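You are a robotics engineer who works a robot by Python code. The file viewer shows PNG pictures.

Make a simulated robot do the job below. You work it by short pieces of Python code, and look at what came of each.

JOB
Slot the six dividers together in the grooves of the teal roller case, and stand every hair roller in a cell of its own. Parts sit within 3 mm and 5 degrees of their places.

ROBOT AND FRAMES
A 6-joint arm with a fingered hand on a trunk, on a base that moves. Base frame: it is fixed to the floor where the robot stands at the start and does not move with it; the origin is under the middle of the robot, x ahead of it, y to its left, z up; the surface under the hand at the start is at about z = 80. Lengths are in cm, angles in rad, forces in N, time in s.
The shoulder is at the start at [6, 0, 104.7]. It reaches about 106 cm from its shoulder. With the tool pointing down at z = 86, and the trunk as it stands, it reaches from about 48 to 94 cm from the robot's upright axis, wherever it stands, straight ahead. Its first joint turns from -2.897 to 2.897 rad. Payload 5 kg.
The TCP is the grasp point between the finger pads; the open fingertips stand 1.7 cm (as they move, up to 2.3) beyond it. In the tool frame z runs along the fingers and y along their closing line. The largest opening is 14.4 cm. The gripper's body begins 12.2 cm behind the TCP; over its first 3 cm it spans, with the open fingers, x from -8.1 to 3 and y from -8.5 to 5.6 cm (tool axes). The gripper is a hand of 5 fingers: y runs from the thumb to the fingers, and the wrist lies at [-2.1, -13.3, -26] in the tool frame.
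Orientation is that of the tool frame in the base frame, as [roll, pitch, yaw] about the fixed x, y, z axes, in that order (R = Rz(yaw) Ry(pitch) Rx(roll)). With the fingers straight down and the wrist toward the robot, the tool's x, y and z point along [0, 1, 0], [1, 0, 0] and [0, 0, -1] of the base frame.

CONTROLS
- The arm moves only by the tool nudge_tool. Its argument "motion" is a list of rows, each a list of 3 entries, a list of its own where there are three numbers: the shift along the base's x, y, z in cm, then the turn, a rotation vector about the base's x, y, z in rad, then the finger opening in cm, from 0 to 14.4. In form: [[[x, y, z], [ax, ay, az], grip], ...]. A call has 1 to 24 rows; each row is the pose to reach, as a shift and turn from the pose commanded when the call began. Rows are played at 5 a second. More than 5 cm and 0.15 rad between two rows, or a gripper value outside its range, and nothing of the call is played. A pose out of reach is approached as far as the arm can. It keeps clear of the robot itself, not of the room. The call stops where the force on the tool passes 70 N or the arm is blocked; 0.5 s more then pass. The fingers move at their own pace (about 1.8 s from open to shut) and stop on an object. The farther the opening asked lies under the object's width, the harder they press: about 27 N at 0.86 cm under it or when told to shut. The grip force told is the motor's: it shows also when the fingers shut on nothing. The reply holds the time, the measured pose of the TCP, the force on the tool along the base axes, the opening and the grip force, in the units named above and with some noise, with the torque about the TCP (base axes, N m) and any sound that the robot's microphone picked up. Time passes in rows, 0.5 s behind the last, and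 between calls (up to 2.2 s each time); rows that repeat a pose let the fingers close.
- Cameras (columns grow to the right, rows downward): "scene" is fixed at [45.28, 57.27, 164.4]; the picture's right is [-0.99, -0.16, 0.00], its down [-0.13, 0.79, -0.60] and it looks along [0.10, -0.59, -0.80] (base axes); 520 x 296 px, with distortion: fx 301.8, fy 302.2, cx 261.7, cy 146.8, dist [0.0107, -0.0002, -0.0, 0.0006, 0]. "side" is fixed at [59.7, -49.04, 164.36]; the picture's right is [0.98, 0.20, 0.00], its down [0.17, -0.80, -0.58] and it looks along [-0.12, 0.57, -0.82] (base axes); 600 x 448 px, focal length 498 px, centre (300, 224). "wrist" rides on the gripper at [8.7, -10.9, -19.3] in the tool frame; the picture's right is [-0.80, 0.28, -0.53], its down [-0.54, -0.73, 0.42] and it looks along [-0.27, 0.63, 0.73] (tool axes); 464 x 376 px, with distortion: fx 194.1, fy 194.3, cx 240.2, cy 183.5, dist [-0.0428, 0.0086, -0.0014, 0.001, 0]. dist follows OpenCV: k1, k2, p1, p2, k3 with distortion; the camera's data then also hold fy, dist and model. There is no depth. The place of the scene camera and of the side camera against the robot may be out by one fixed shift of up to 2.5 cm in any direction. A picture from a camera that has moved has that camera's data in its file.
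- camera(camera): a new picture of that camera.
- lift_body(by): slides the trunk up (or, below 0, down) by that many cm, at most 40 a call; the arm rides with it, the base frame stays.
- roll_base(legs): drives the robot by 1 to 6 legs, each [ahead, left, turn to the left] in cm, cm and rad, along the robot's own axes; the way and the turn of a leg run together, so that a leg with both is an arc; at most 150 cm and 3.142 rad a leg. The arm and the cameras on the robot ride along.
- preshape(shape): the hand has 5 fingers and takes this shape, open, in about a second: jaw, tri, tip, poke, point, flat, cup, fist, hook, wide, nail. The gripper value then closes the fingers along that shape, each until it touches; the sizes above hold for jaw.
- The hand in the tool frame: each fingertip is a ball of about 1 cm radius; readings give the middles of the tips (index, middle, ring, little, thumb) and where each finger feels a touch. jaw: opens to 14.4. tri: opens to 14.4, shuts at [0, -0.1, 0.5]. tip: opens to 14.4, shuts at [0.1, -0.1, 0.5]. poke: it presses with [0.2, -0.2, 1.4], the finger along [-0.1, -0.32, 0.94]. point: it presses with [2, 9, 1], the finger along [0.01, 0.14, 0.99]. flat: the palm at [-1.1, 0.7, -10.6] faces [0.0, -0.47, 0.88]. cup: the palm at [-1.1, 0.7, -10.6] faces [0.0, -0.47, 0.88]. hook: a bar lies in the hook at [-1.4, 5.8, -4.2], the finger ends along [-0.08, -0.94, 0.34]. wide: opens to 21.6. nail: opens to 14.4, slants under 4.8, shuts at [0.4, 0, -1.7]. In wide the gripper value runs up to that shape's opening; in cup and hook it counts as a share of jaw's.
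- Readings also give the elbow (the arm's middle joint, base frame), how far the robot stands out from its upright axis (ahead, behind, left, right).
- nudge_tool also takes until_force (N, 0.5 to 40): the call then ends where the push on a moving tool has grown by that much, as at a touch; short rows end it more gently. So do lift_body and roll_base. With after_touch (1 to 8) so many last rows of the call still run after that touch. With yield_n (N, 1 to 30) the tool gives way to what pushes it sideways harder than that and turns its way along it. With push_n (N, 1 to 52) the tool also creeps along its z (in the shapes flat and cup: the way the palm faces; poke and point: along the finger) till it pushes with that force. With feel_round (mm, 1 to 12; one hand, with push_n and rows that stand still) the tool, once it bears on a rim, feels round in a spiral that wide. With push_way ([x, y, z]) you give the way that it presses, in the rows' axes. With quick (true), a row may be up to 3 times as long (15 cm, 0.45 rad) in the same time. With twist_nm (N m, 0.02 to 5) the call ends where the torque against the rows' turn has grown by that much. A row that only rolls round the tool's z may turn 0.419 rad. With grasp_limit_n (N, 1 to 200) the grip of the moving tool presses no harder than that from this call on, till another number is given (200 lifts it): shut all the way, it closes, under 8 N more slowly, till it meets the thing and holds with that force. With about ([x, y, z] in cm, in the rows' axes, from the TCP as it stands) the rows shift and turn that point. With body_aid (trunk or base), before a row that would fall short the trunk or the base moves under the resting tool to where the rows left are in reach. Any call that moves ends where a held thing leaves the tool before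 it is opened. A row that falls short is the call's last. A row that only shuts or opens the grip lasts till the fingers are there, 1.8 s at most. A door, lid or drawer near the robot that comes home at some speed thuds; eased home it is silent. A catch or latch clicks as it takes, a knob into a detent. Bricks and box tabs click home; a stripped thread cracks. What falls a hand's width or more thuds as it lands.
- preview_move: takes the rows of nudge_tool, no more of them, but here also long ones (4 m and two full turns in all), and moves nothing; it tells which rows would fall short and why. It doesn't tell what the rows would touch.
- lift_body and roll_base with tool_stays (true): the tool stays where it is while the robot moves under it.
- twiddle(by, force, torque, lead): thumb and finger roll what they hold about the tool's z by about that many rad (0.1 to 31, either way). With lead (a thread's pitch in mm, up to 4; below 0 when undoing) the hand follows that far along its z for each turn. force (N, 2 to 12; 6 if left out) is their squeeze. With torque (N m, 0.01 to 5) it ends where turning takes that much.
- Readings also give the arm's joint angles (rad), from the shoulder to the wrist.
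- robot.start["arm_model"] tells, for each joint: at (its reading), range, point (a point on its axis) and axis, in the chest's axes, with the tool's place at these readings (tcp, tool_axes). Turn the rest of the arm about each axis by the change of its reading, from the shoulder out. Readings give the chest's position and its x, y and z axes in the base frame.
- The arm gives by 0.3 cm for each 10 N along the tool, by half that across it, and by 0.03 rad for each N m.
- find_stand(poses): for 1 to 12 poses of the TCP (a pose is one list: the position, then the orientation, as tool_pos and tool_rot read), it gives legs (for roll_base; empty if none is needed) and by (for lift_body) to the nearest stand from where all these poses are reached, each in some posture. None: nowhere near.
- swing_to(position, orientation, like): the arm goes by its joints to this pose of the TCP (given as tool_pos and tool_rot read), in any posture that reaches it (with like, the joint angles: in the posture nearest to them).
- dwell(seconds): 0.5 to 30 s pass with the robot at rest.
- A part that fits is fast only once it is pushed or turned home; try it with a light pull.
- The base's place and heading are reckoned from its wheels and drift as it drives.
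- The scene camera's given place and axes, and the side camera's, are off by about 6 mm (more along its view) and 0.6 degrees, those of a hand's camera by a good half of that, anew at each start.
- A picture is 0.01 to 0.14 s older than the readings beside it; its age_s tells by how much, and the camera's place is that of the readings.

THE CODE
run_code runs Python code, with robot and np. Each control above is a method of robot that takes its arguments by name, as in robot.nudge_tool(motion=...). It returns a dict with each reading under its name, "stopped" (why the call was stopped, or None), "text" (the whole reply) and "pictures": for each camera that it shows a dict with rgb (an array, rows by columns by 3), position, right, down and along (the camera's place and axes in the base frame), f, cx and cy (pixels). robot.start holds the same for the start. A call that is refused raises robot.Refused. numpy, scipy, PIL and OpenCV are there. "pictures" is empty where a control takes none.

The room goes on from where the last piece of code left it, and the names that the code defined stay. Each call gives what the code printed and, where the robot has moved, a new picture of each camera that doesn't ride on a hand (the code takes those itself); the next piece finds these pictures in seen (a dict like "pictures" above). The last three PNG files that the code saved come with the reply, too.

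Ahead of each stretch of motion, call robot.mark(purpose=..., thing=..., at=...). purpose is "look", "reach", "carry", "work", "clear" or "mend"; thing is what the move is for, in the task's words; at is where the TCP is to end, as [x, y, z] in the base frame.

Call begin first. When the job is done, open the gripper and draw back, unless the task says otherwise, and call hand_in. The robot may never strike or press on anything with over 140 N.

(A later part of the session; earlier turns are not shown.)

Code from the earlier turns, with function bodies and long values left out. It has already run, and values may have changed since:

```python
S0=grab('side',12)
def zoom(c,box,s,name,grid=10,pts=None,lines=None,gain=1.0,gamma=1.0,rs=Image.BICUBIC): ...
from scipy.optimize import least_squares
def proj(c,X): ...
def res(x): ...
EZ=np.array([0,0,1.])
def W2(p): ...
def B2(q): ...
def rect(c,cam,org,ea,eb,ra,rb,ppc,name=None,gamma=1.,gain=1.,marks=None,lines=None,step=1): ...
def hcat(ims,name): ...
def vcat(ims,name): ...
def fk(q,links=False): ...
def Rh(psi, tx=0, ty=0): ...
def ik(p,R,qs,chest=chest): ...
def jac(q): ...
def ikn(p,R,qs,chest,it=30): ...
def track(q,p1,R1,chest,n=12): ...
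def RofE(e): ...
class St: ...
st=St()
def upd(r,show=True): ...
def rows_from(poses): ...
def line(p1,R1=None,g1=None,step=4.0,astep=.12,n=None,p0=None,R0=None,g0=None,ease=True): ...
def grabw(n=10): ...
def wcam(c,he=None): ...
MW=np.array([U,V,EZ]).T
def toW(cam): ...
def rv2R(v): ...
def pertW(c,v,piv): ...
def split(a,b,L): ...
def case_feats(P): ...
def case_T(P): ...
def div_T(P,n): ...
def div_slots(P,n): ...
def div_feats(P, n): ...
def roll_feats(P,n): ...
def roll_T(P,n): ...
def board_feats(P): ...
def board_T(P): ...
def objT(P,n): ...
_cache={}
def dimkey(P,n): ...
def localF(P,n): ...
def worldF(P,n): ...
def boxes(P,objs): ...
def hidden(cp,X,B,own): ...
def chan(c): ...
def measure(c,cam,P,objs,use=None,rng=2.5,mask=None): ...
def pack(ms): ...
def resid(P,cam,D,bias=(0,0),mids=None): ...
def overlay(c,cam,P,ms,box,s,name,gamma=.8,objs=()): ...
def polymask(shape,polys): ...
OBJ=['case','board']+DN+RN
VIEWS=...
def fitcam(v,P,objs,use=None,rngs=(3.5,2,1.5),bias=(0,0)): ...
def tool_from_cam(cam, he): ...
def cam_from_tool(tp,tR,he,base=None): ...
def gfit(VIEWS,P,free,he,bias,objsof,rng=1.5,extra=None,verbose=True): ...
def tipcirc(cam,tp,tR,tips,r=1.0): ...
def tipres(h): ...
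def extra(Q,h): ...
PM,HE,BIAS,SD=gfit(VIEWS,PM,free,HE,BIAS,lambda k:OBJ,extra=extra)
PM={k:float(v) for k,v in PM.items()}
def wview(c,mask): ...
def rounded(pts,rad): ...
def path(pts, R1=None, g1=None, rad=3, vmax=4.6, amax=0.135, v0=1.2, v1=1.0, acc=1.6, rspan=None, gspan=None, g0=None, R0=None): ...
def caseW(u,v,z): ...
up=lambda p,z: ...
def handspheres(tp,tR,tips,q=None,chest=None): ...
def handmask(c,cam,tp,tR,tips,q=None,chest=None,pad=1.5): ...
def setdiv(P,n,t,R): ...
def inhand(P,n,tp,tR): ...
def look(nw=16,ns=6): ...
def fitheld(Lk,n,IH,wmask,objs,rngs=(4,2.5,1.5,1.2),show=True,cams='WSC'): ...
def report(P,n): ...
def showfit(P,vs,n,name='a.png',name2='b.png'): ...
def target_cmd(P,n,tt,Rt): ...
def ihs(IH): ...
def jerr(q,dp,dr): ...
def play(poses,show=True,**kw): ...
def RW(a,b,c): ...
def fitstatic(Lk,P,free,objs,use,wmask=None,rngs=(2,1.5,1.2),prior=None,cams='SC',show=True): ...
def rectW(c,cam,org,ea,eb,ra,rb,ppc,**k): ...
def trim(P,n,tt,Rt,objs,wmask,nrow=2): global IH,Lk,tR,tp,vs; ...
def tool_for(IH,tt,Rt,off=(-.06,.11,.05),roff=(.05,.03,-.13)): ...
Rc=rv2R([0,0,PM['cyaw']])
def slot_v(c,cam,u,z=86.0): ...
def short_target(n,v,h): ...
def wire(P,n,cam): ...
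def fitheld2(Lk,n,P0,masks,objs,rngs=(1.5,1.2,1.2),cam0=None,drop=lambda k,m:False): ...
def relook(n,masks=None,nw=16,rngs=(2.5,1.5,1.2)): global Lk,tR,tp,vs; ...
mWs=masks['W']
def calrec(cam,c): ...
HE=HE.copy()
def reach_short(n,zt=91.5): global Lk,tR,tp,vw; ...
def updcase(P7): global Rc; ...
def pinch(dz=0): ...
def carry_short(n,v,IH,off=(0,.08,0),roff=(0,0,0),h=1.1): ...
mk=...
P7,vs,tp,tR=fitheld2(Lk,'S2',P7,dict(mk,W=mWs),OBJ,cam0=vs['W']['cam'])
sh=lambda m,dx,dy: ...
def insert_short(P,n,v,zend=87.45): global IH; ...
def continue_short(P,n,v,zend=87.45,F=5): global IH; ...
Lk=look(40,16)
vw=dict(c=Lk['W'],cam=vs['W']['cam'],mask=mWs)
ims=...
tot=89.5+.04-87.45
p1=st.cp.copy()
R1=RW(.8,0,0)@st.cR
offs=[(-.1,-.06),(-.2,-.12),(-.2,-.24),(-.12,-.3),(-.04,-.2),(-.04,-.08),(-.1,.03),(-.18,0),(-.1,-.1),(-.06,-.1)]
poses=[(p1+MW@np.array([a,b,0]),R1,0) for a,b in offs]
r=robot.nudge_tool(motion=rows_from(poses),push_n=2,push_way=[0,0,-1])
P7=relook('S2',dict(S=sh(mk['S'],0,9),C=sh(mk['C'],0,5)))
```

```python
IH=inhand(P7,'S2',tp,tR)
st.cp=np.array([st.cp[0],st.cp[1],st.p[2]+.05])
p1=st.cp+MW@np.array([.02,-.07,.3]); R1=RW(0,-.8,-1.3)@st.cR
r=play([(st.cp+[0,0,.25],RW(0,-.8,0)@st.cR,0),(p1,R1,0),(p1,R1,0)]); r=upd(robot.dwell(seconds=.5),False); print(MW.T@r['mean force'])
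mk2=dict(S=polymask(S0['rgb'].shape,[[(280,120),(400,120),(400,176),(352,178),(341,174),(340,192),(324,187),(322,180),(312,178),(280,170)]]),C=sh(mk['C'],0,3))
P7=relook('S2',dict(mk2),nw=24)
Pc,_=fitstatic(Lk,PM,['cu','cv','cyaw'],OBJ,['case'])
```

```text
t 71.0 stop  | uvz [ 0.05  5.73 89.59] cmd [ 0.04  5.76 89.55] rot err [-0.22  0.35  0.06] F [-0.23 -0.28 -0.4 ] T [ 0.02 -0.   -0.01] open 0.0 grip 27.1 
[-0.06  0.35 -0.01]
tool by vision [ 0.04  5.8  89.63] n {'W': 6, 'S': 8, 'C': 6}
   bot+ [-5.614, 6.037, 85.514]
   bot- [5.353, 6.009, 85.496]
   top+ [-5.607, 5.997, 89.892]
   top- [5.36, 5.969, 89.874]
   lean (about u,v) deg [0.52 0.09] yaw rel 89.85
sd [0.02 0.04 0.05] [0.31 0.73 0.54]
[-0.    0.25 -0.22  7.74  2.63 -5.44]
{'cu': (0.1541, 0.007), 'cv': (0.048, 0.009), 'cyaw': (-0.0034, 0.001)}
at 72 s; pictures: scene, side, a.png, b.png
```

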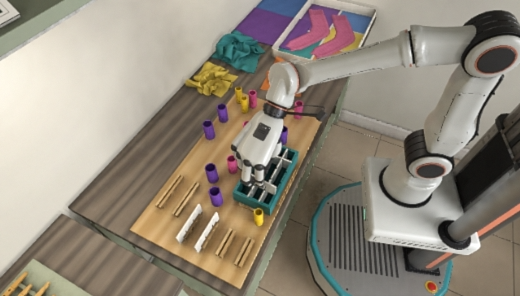

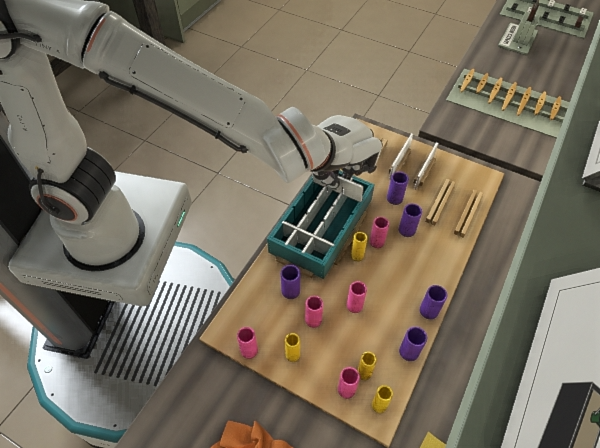

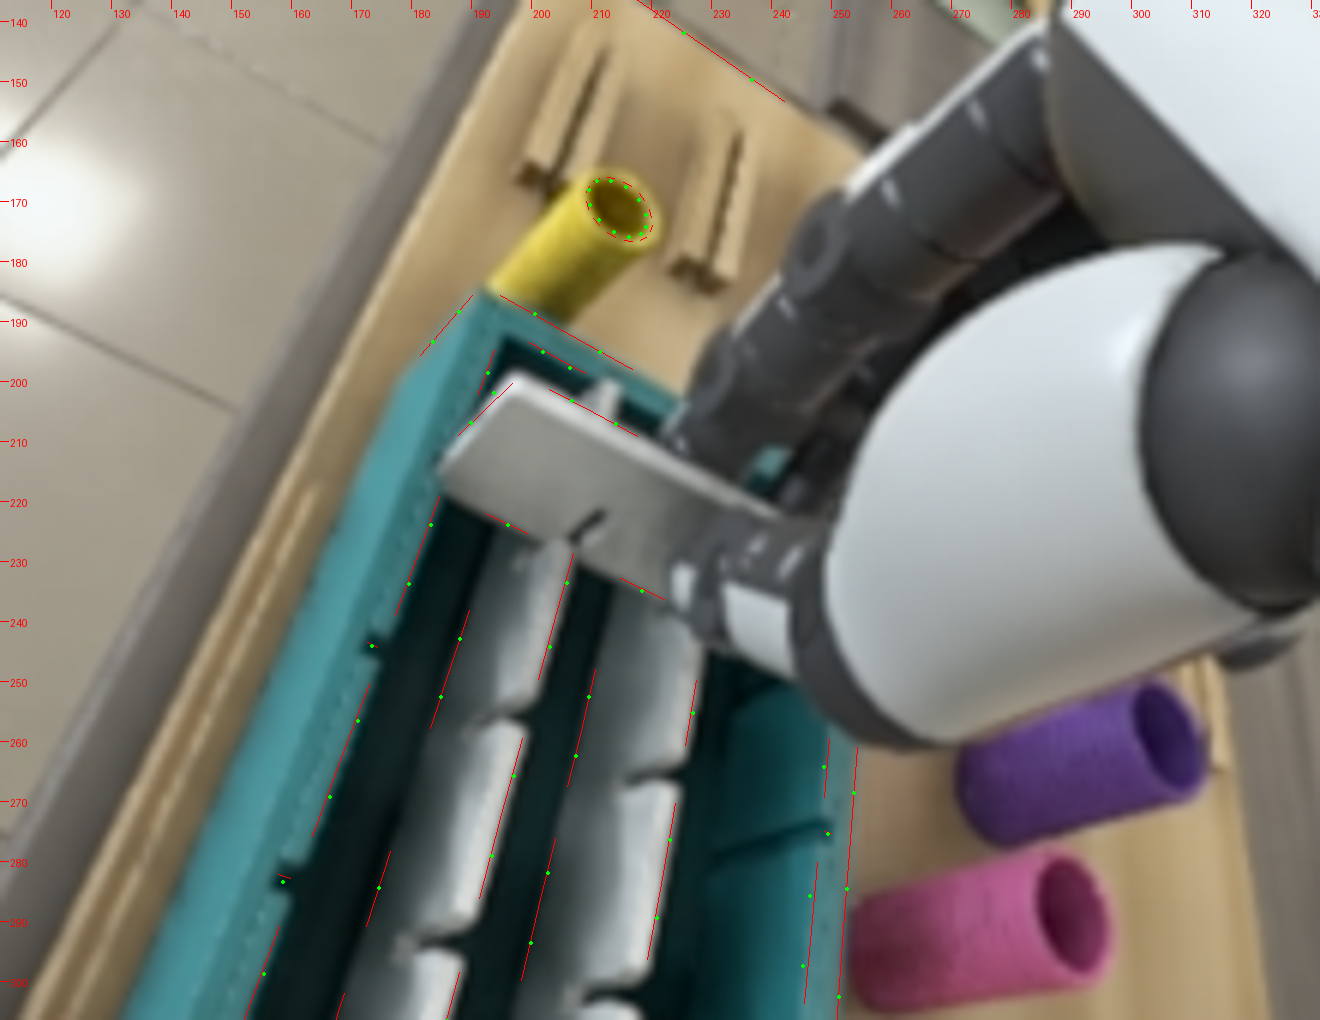

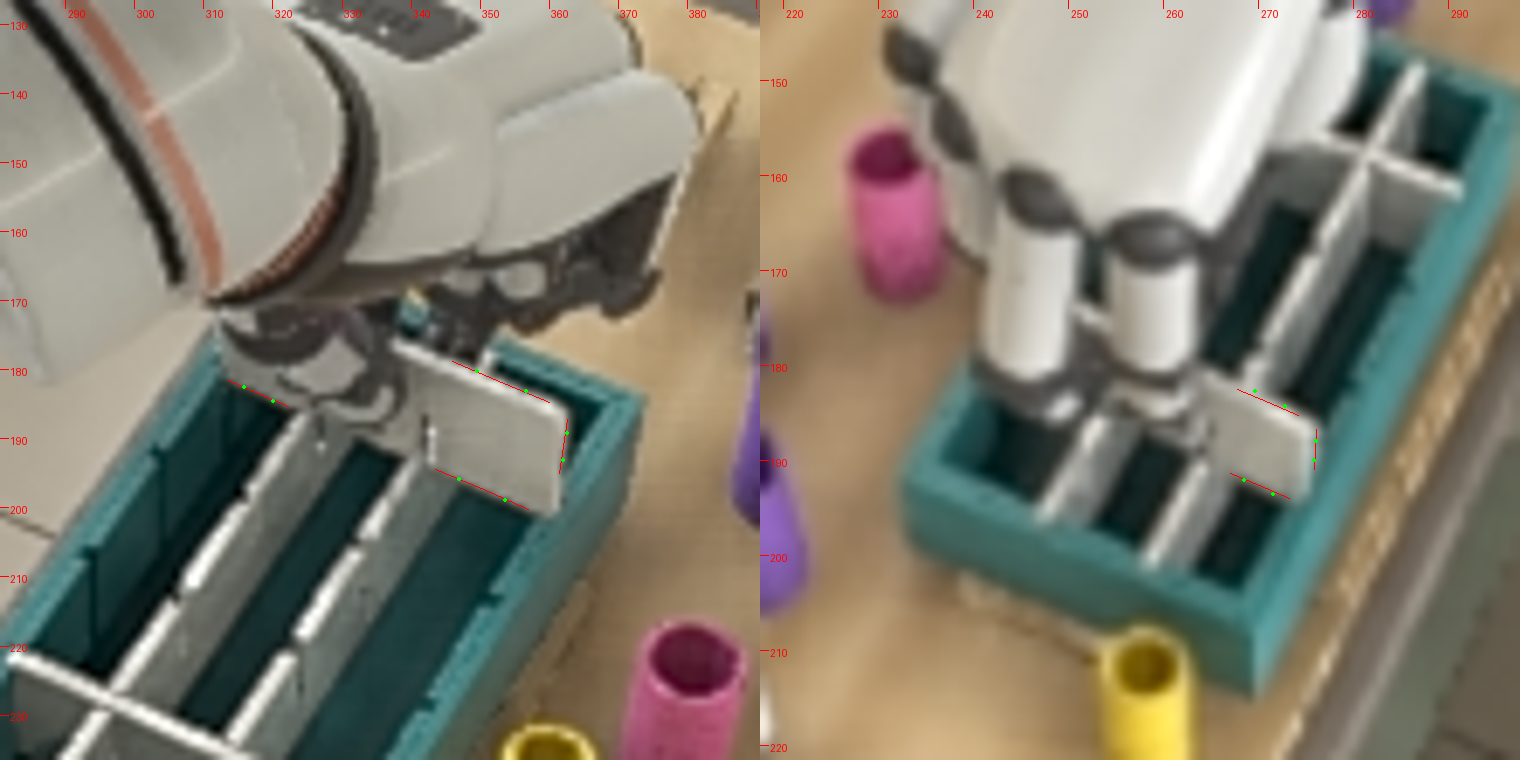

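```python
IH=inhand(P7,'S2',tp,tR)
p1=st.cp+MW@np.array([.03,.10,.08]); R1=RW(-.3,0,0)@st.cR; tot=89.63+.08-87.45
robot.mark(purpose='work',thing='short divider',at=(p1-[0,0,tot]).round(1).tolist())
r=play([(p1-[0,0,d],R1,0) for d in (0,0,.1,.2,.32,.5,.8,1.2,1.5,1.75,tot-.15,tot)],until_force=4); print(r['fingertips'],r['touch'])
P7=relook('S2',dict(mk2),nw=20)
```

```text
t 73.5 stop stopped in row 7: the force on the tool changed by as much as was aske | uvz [ 0.25  6.02 89.46] cmd [ 0.07  5.86 89.46] rot err [0.17 0.17 0.12] F [-1.87 -0.37  1.2 ] T [ 0.   -0.07  0.  ] open 0.01 grip 26.8 
[[1.17, 0.74, 0.61], [-1.38, 0.89, 0.5], [-3.63, -0.62, -9.3], [-5.17, -0.87, -9.98], [-0.16, -1.02, 0.35]] [[1.23, -0.03, 0.46], [-1.46, 0.19, 0.36], None, None, [-0.05, -0.28, 0.39]]
tool by vision [ 0.08  5.97 89.46] n {'W': 7, 'S': 8, 'C': 6}
   bot+ [-5.543, 6.088, 85.309]
   bot- [5.422, 6.151, 85.516]
   top+ [-5.625, 6.074, 89.687]
   top- [5.34, 6.136, 89.894]
   lean (about u,v) deg [ 0.19 -1.08] yaw rel 90.33
sd [0.02 0.04 0.04] [0.26 0.65 0.5 ]
[ 0.05  0.21 -0.31  7.94  1.54 -5.98]
at 74 s; pictures: scene, side, a.png, b.png
```

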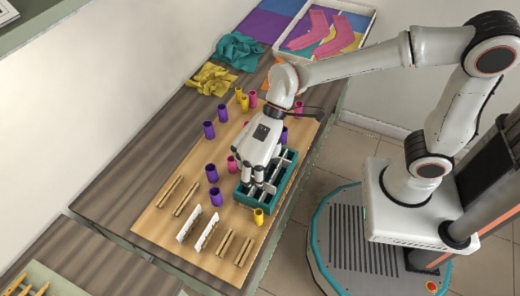

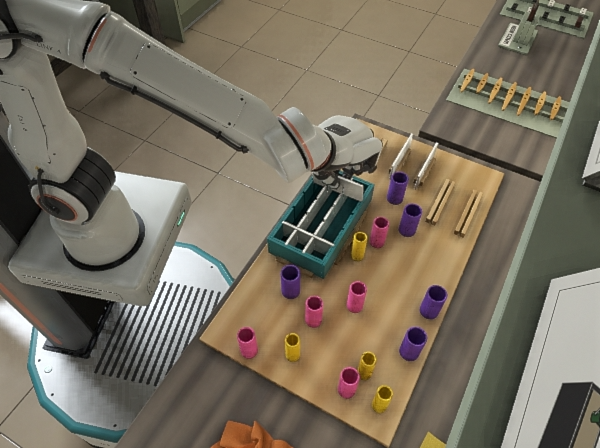

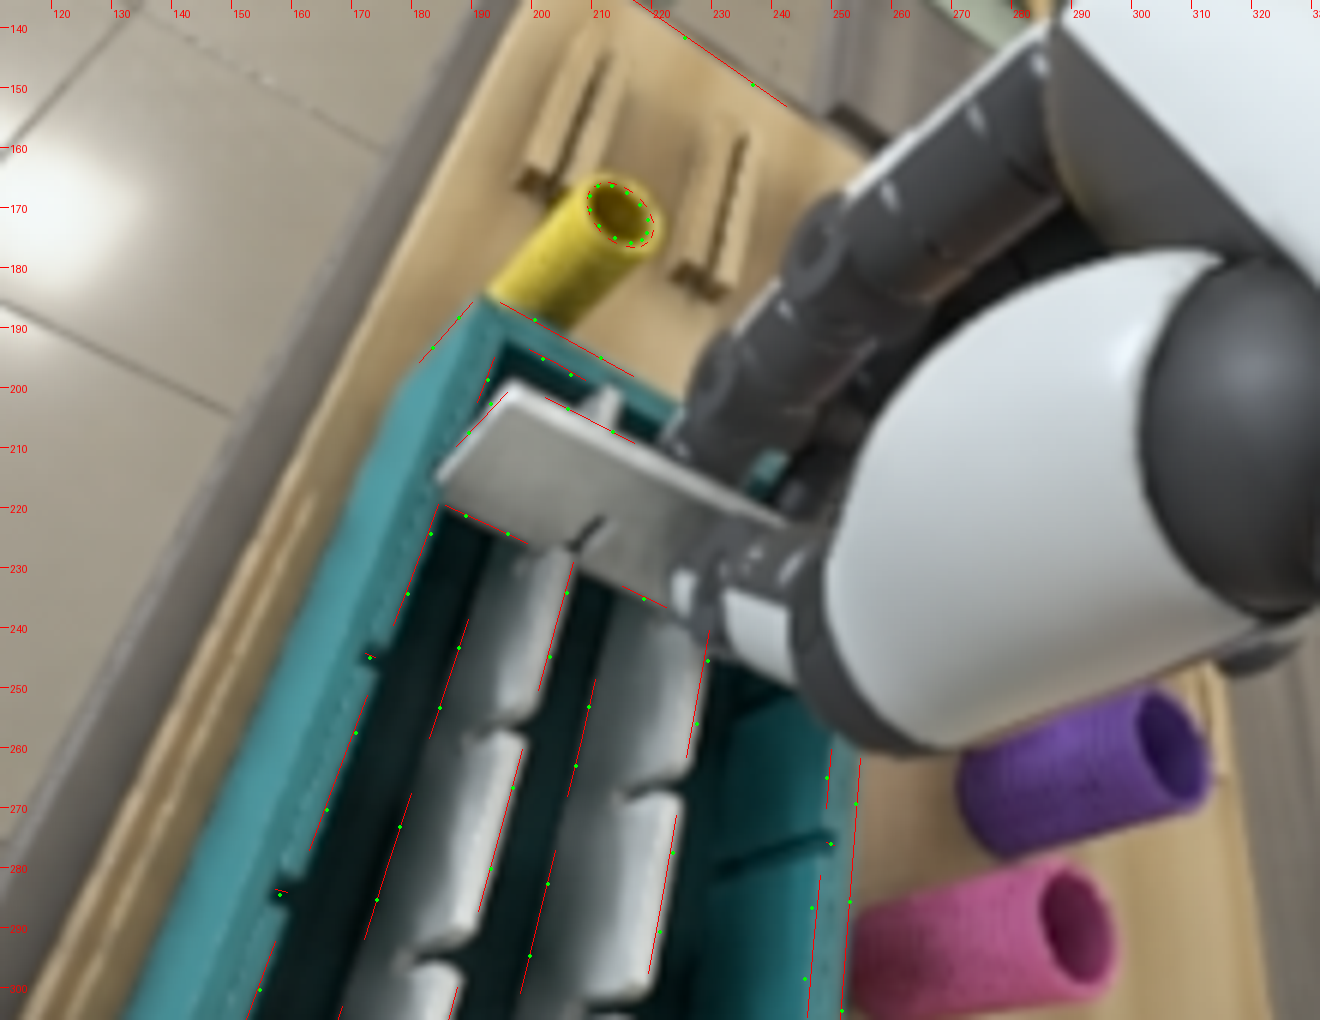

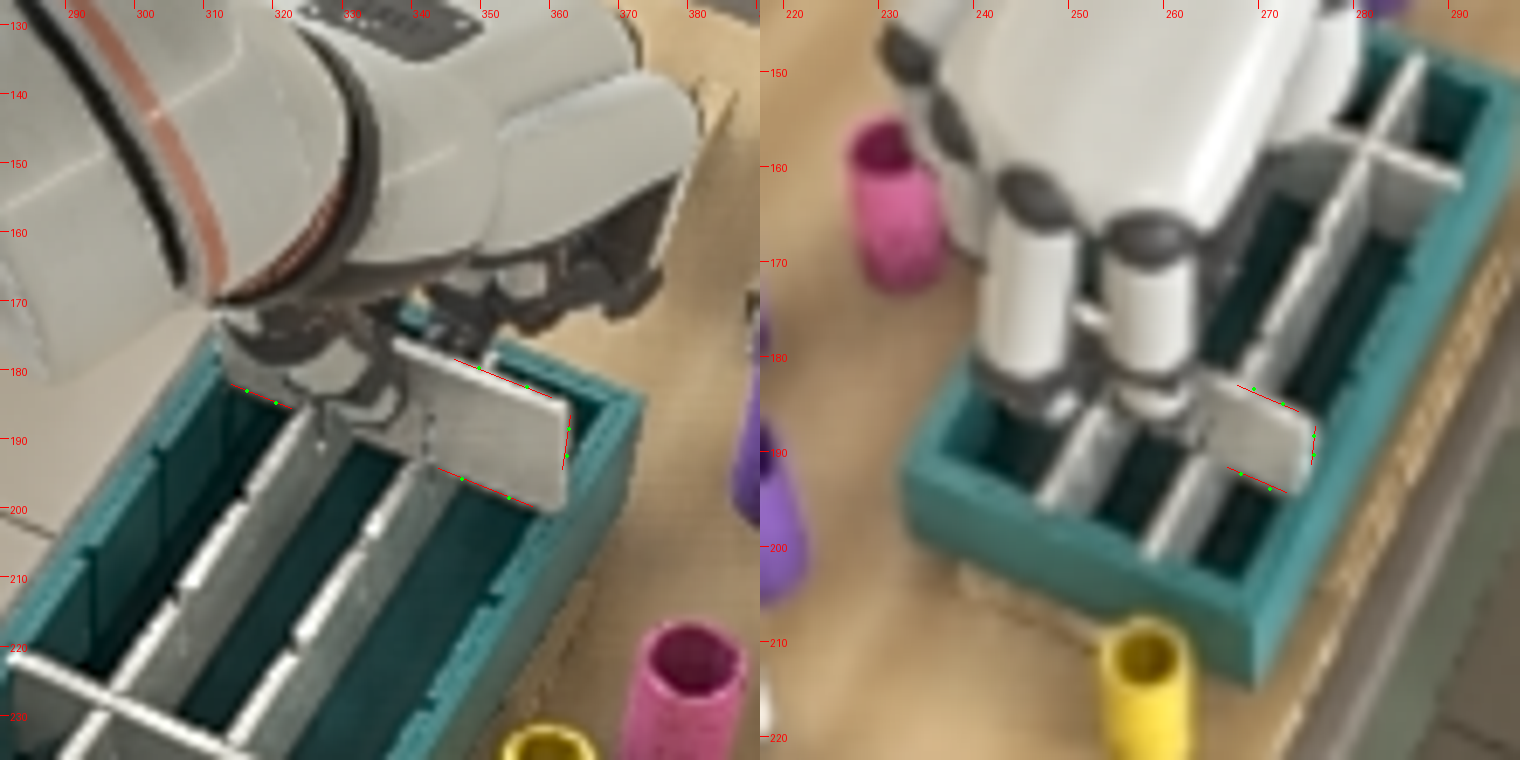

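```python
IH=inhand(P7,'S2',tp,tR)
p1=st.cp+MW@np.array([-.14,-.08,.3]); R1=RW(0,0,-.7)@st.cR; tot=89.46+.3-87.45
r=play([(st.cp+[0,0,.25],st.cR,0)]+[(p1-[0,0,d],R1,0) for d in (0,0,.12,.24,.36,.55,.85,1.2,1.5,1.8,tot-.15,tot)],until_force=4); print(r['fingertips'],r['touch'])
P7=relook('S2',dict(mk2),nw=20)
```

```text
t 75.8 stop stopped in row 9: the force on the tool changed by as much as was aske | uvz [ 0.04  5.87 89.22] cmd [-0.07  5.78 89.22] rot err [ 0.08 -0.17 -0.04] F [-0.9   0.87  2.5 ] T [-0.02 -0.08  0.  ] open 0.04 grip 27.4 
[[1.29, 0.77, 0.44], [-1.35, 0.95, 0.54], [-3.63, -0.62, -9.3], [-5.17, -0.87, -9.98], [0.06, -1.05, 0.34]] [[1.11, 0.07, 0.51], [-1.32, 0.16, 0.41], None, None, [0.07, -0.25, 0.39]]
tool by vision [-0.05  5.91 89.32] n {'W': 6, 'S': 9, 'C': 5}
   bot+ [-5.639, 6.053, 85.111]
   bot- [5.322, 6.06, 85.489]
   top+ [-5.79, 6.027, 89.487]
   top- [5.171, 6.034, 89.865]
   lean (about u,v) deg [ 0.33 -1.98] yaw rel 90.04
sd [0.02 0.04 0.04] [0.27 0.68 0.51]
[ 0.08  0.2  -0.33  7.64  0.85 -6.63]
at 76 s; pictures: scene, side, a.png, b.png
```

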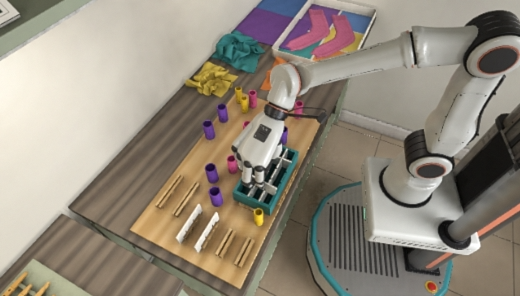

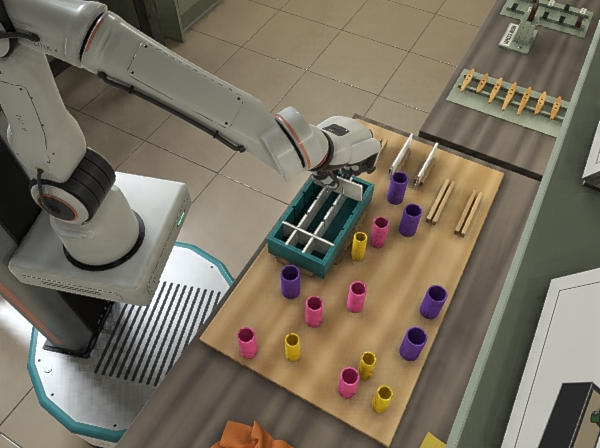

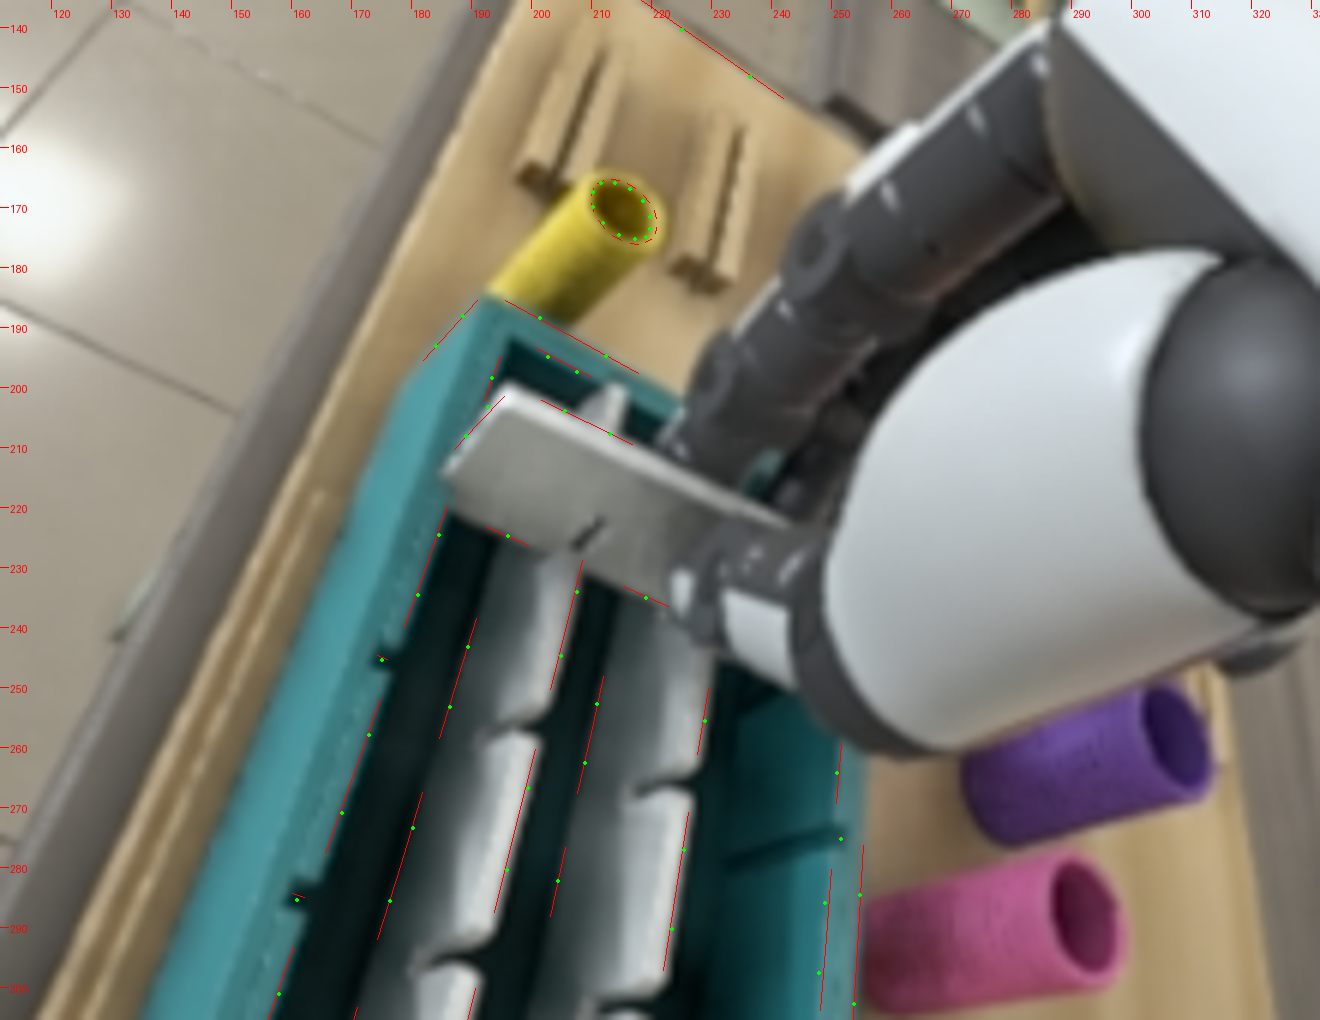

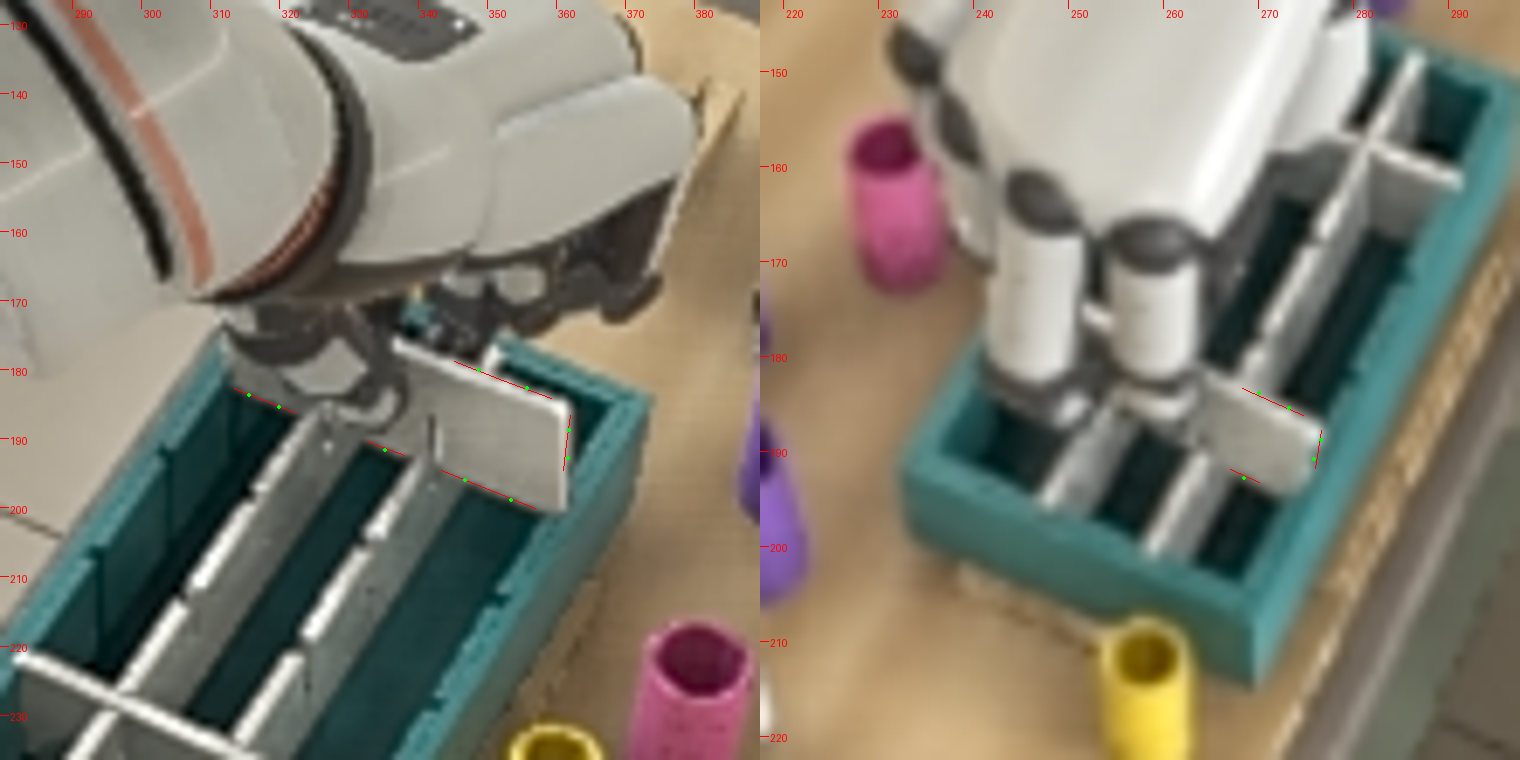

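```python
r=upd(robot.dwell(seconds=1.5)); print(MW.T@r['mean force'])
Lk=look(30,20)
def caselines(cam):
    L=[]; z=PM['zrim']
    for s in(1,-1):
        L.append([proj(cam,caseW(s*5.2,v,z)) for v in(-10,10)]); L.append([proj(cam,caseW(s*6.05,v,z)) for v in(-10,10)])
        for g in(-6.15,-2.05,2.05,6.15): L.append([proj(cam,caseW(s*a,g+b,z)) for a,b in((5.2,-.24),(5.6,-.24),(5.6,.24),(5.2,.24))])
    return L
cS=VIEWS['S']['cam']; cC=VIEWS['C']['cam']
hcat([zoom(Lk['S'],(340,178,376,218),22,None,gamma=.7,grid=5),zoom(Lk['S'],(340,178,376,218),22,None,gamma=.7,grid=5,lines=wire(P7,'S2',cS)+caselines(cS))],'a.png')
hcat([zoom(S0,(340,178,376,218),22,None,gamma=.6,grid=5),zoom(Lk['C'],(232,168,282,208),17,None,gamma=.7,grid=5,lines=wire(P7,'S2',cC)+caselines(cC))],'b.png')
cW=vs['W']['cam']
hcat([zoom(Lk['W'],(175,190,255,270),10,None,gamma=.7),zoom(Lk['W'],(175,190,255,270),10,None,gamma=.7,lines=wire(P7,'S2',cW)+caselines(cW))],'c.png')
```

```text
t 77.3 stop None uvz [ 0.05  5.87 89.22] rot err deg [ 1.54 -9.12 83.11] F(uvz) [-0.64 -0.3   1.2 ] T [-0.01 -0.1   0.  ] open 0.04 grip 27.3
[-1.11  0.01  2.33]
at 77 s; pictures: scene, side, a.png, b.png, c.png
```

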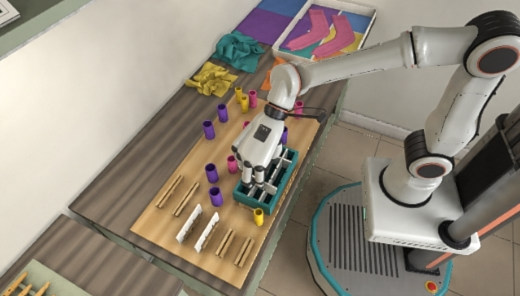

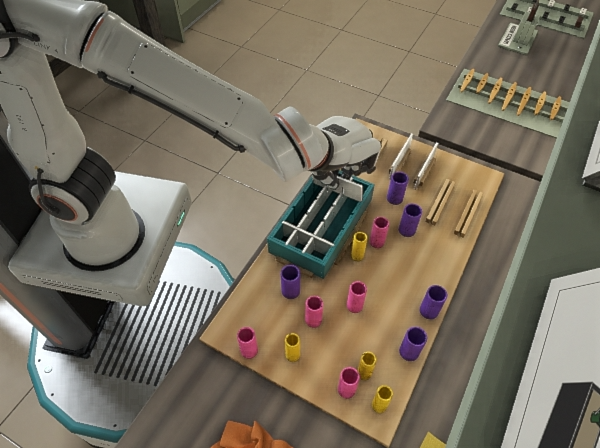

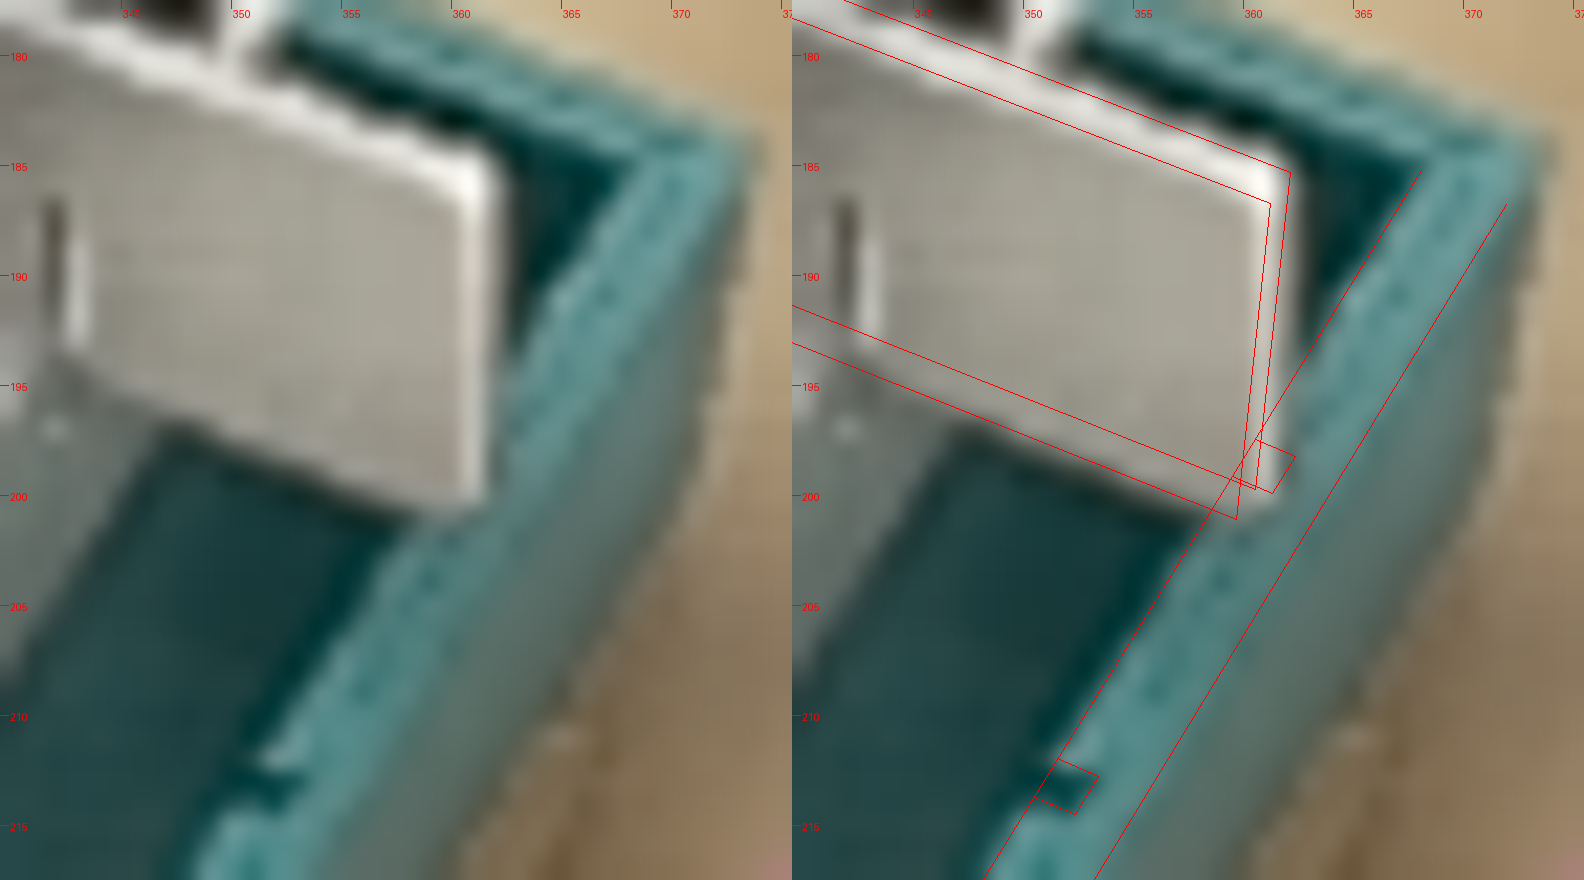

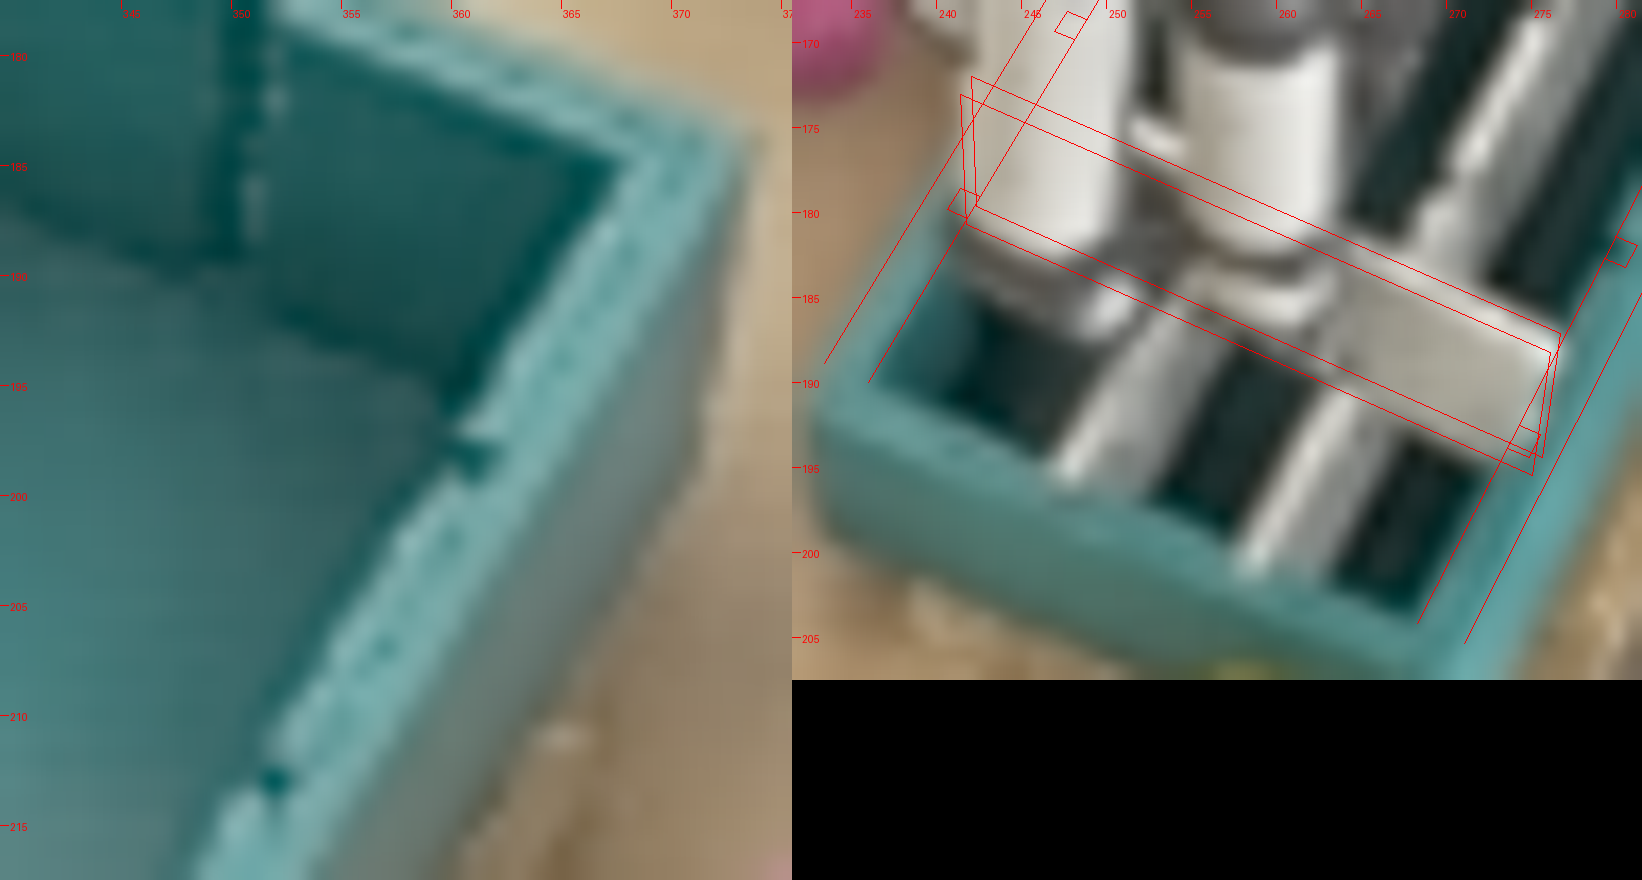

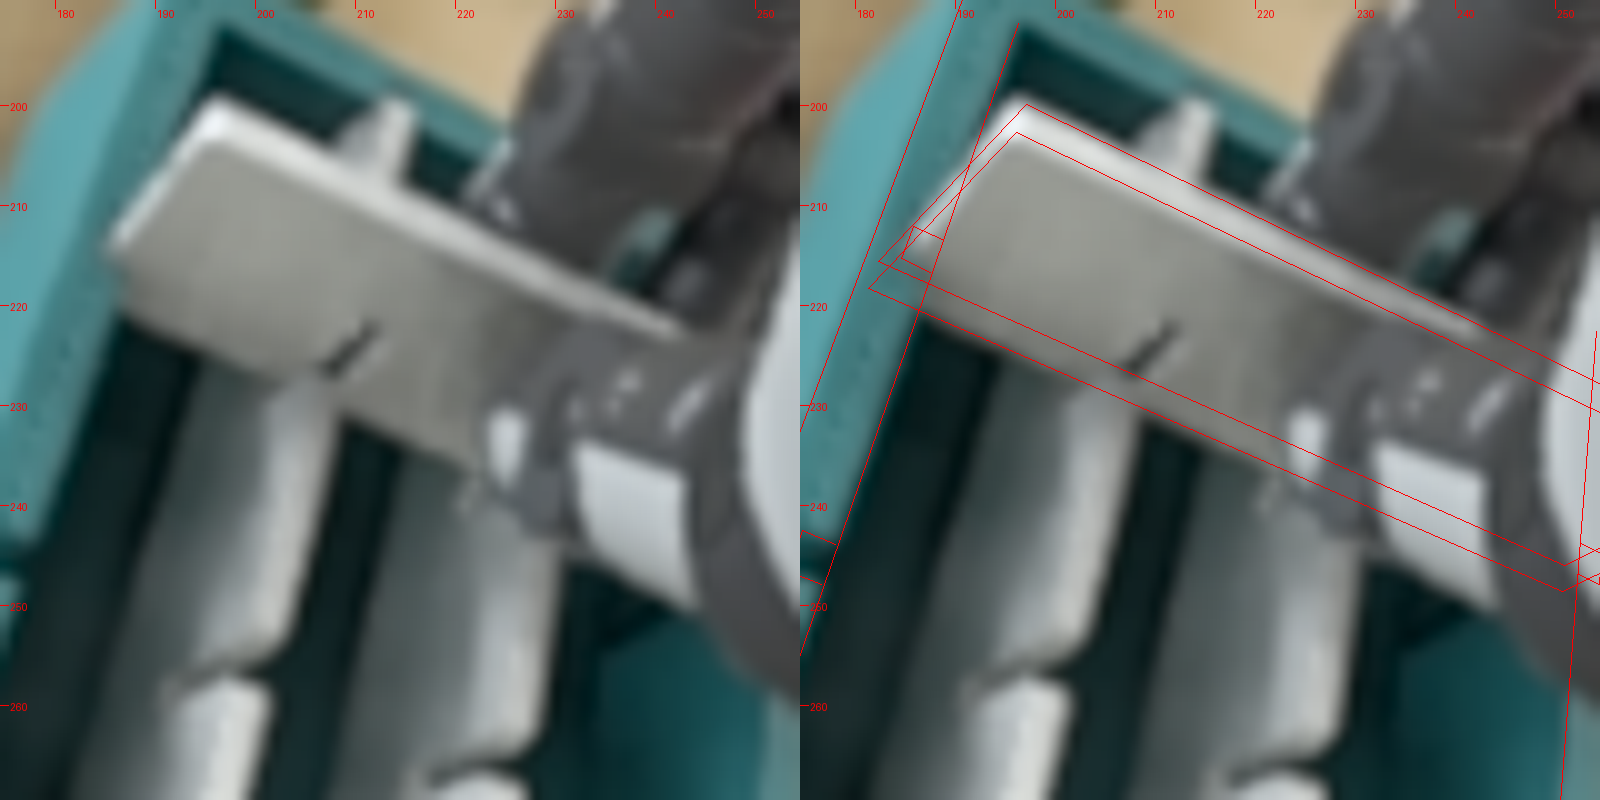

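```python
def div_feats(P,n):
    L=P['LL' if n[0]=='L' else 'LS']/2; H=P['H']; t=P['t']/2; F=[]; sl=div_slots(P,n); e=np.r_[-L,sl,L]
    for s in(1,-1):
        for i in range(len(e)-1):
            for p,q in split([s*t,e[i]+.45,0],[s*t,e[i+1]-.45,0],3): F.append((p,q,[-s,0,-1],'ds',[0,0,1],[s,0,0]))
            for p,q in split([s*t,e[i]+.5,-H],[s*t,e[i+1]-.5,-H],3): F.append((p,q,[-s,0,1],'ds',[0,0,-1],[s,0,0]))
        for k in(1,-1):
            for p,q in split([s*t,k*L,-.35],[s*t,k*L,-H+.35],5): F.append((p,q,[-s,-k,0],'ds',[0,k,0],[s,0,0]))
    return F
_cache.clear()
def fitheld3(Lk,n,P0,masks,objs,cam0,rngs=(1.5,1.2,1.2),extra=None,show=True):
    P=dict(P0); vw=dict(c=Lk['W'],cam=cam0,mask=masks['W']); vs={'W':vw}
    for k in 'SC':
        if k in masks: vs[k]=dict(c=Lk[k],cam=VIEWS[k]['cam'],mask=masks[k])
    ks=[n+k for k in 'uvzabc']; x00=np.array([P[k] for k in ks]); c0=vw['cam']; dc=np.zeros(6)
    for rng in rngs:
        Ds={}
        for k,v in vs.items():
            v['ms']=[m for m in measure(v['c'],v['cam'],P,objs,None if k=='W' else [n],rng,v['mask']) if m[2]!='ro']; Ds[k]=pack(v['ms'])
        def f(x):
            Q=dict(P); Q.update(zip(ks,x[:6])); r=[]; mids={}
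            for k,v in vs.items():
                q=resid(Q,pertW(c0,x[6:],0) if k=='W' else v['cam'],Ds[k],BIAS['SCW'.index(k)],mids); r.append(np.sign(q)*3*np.sqrt(np.log1p((q/3)**2)))
            return np.concatenate(r+[(x[:3]-x00[:3])/.5,(x[3:6]-x00[3:])/.3,x[6:9]/.2,x[9:]/.01]+([np.array(extra(Q,tool_from_cam(pertW(c0,x[6:],0),HE)))] if extra else []))
        s=least_squares(f,np.r_[[P[k] for k in ks],dc],x_scale='jac'); P.update(zip(ks,map(float,s.x[:6]))); dc=s.x[6:]; vw['cam']=pertW(c0,dc,0)
    sd=np.sqrt(np.diag(np.linalg.pinv(s.jac.T@s.jac))); tp,tR=tool_from_cam(vw['cam'],HE)
    if show: print('cost',round(s.cost,1),'tool',tp,'n',{k:sum(m[0]==n for m in v['ms']) for k,v in vs.items()}); report(P,n); print('   sd',sd[:3].round(3),np.degrees(sd[3:6]),'IH',ihs(inhand(P,n,tp,tR)))
    return P,vs,tp,tR
def corner(Q,n,s):
    t,R=div_T(Q,n); return t+R@[0,s*Q['LS']/2,-Q['H']]
P0=dict(P7); t,R=div_T(P7,'S2'); dR=rv2R(np.radians([0,-2.6,-1.9])); piv=corner(P7,'S2',1); setdiv(P0,'S2',piv+dR@(t-piv),dR@R)
P8,vs,tp,tR=fitheld3(Lk,'S2',P0,dict(mk2,W=mWs),OBJ,cW)
P9,vs,tp,tR=fitheld3(Lk,'S2',P0,dict(mk2,W=mWs),OBJ,cW,extra=lambda Q,T:[(corner(Q,'S2',-1)[2]-85.99)/.02])
hcat([zoom(Lk['S'],(340,178,376,218),20,None,gamma=.7,grid=5,lines=wire(P9,'S2',cS)+caselines(cS)),zoom(Lk['C'],(252,170,282,208),21,None,gamma=.7,grid=5,lines=wire(P9,'S2',cC))],'a.png')
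overlay(Lk['W'],vs['W']['cam'],P9,vs['W']['ms'],(175,190,255,260),14,'b.png')
```

```text
cost 88.8 tool [-0.05  5.91 89.32] n {'W': 11, 'S': 14, 'C': 9}
   bot+ [-5.577, 6.095, 85.048]
   bot- [5.376, 6.0, 85.589]
   top+ [-5.793, 6.07, 89.421]
   top- [5.16, 5.975, 89.962]
   lean (about u,v) deg [ 0.32 -2.83] yaw rel 89.51
   sd [0.01 0.02 0.03] [0.2  0.39 0.3 ] IH [ 0.08  0.19 -0.35  7.61 -0.01 -6.19]
cost 100.2 tool [-0.04  5.91 89.31] n {'W': 10, 'S': 14, 'C': 9}
   bot+ [-5.478, 6.137, 85.008]
   bot- [5.44, 5.723, 85.969]
   top+ [-5.863, 6.104, 89.369]
   top- [5.054, 5.691, 90.33]
   lean (about u,v) deg [ 0.41 -5.05] yaw rel 87.86
   sd [0.01 0.02 0.02] [0.21 0.18 0.17] IH [ 0.16  0.08 -0.54  7.34 -2.34 -4.7 ]
at 77 s; pictures: a.png, b.png
```

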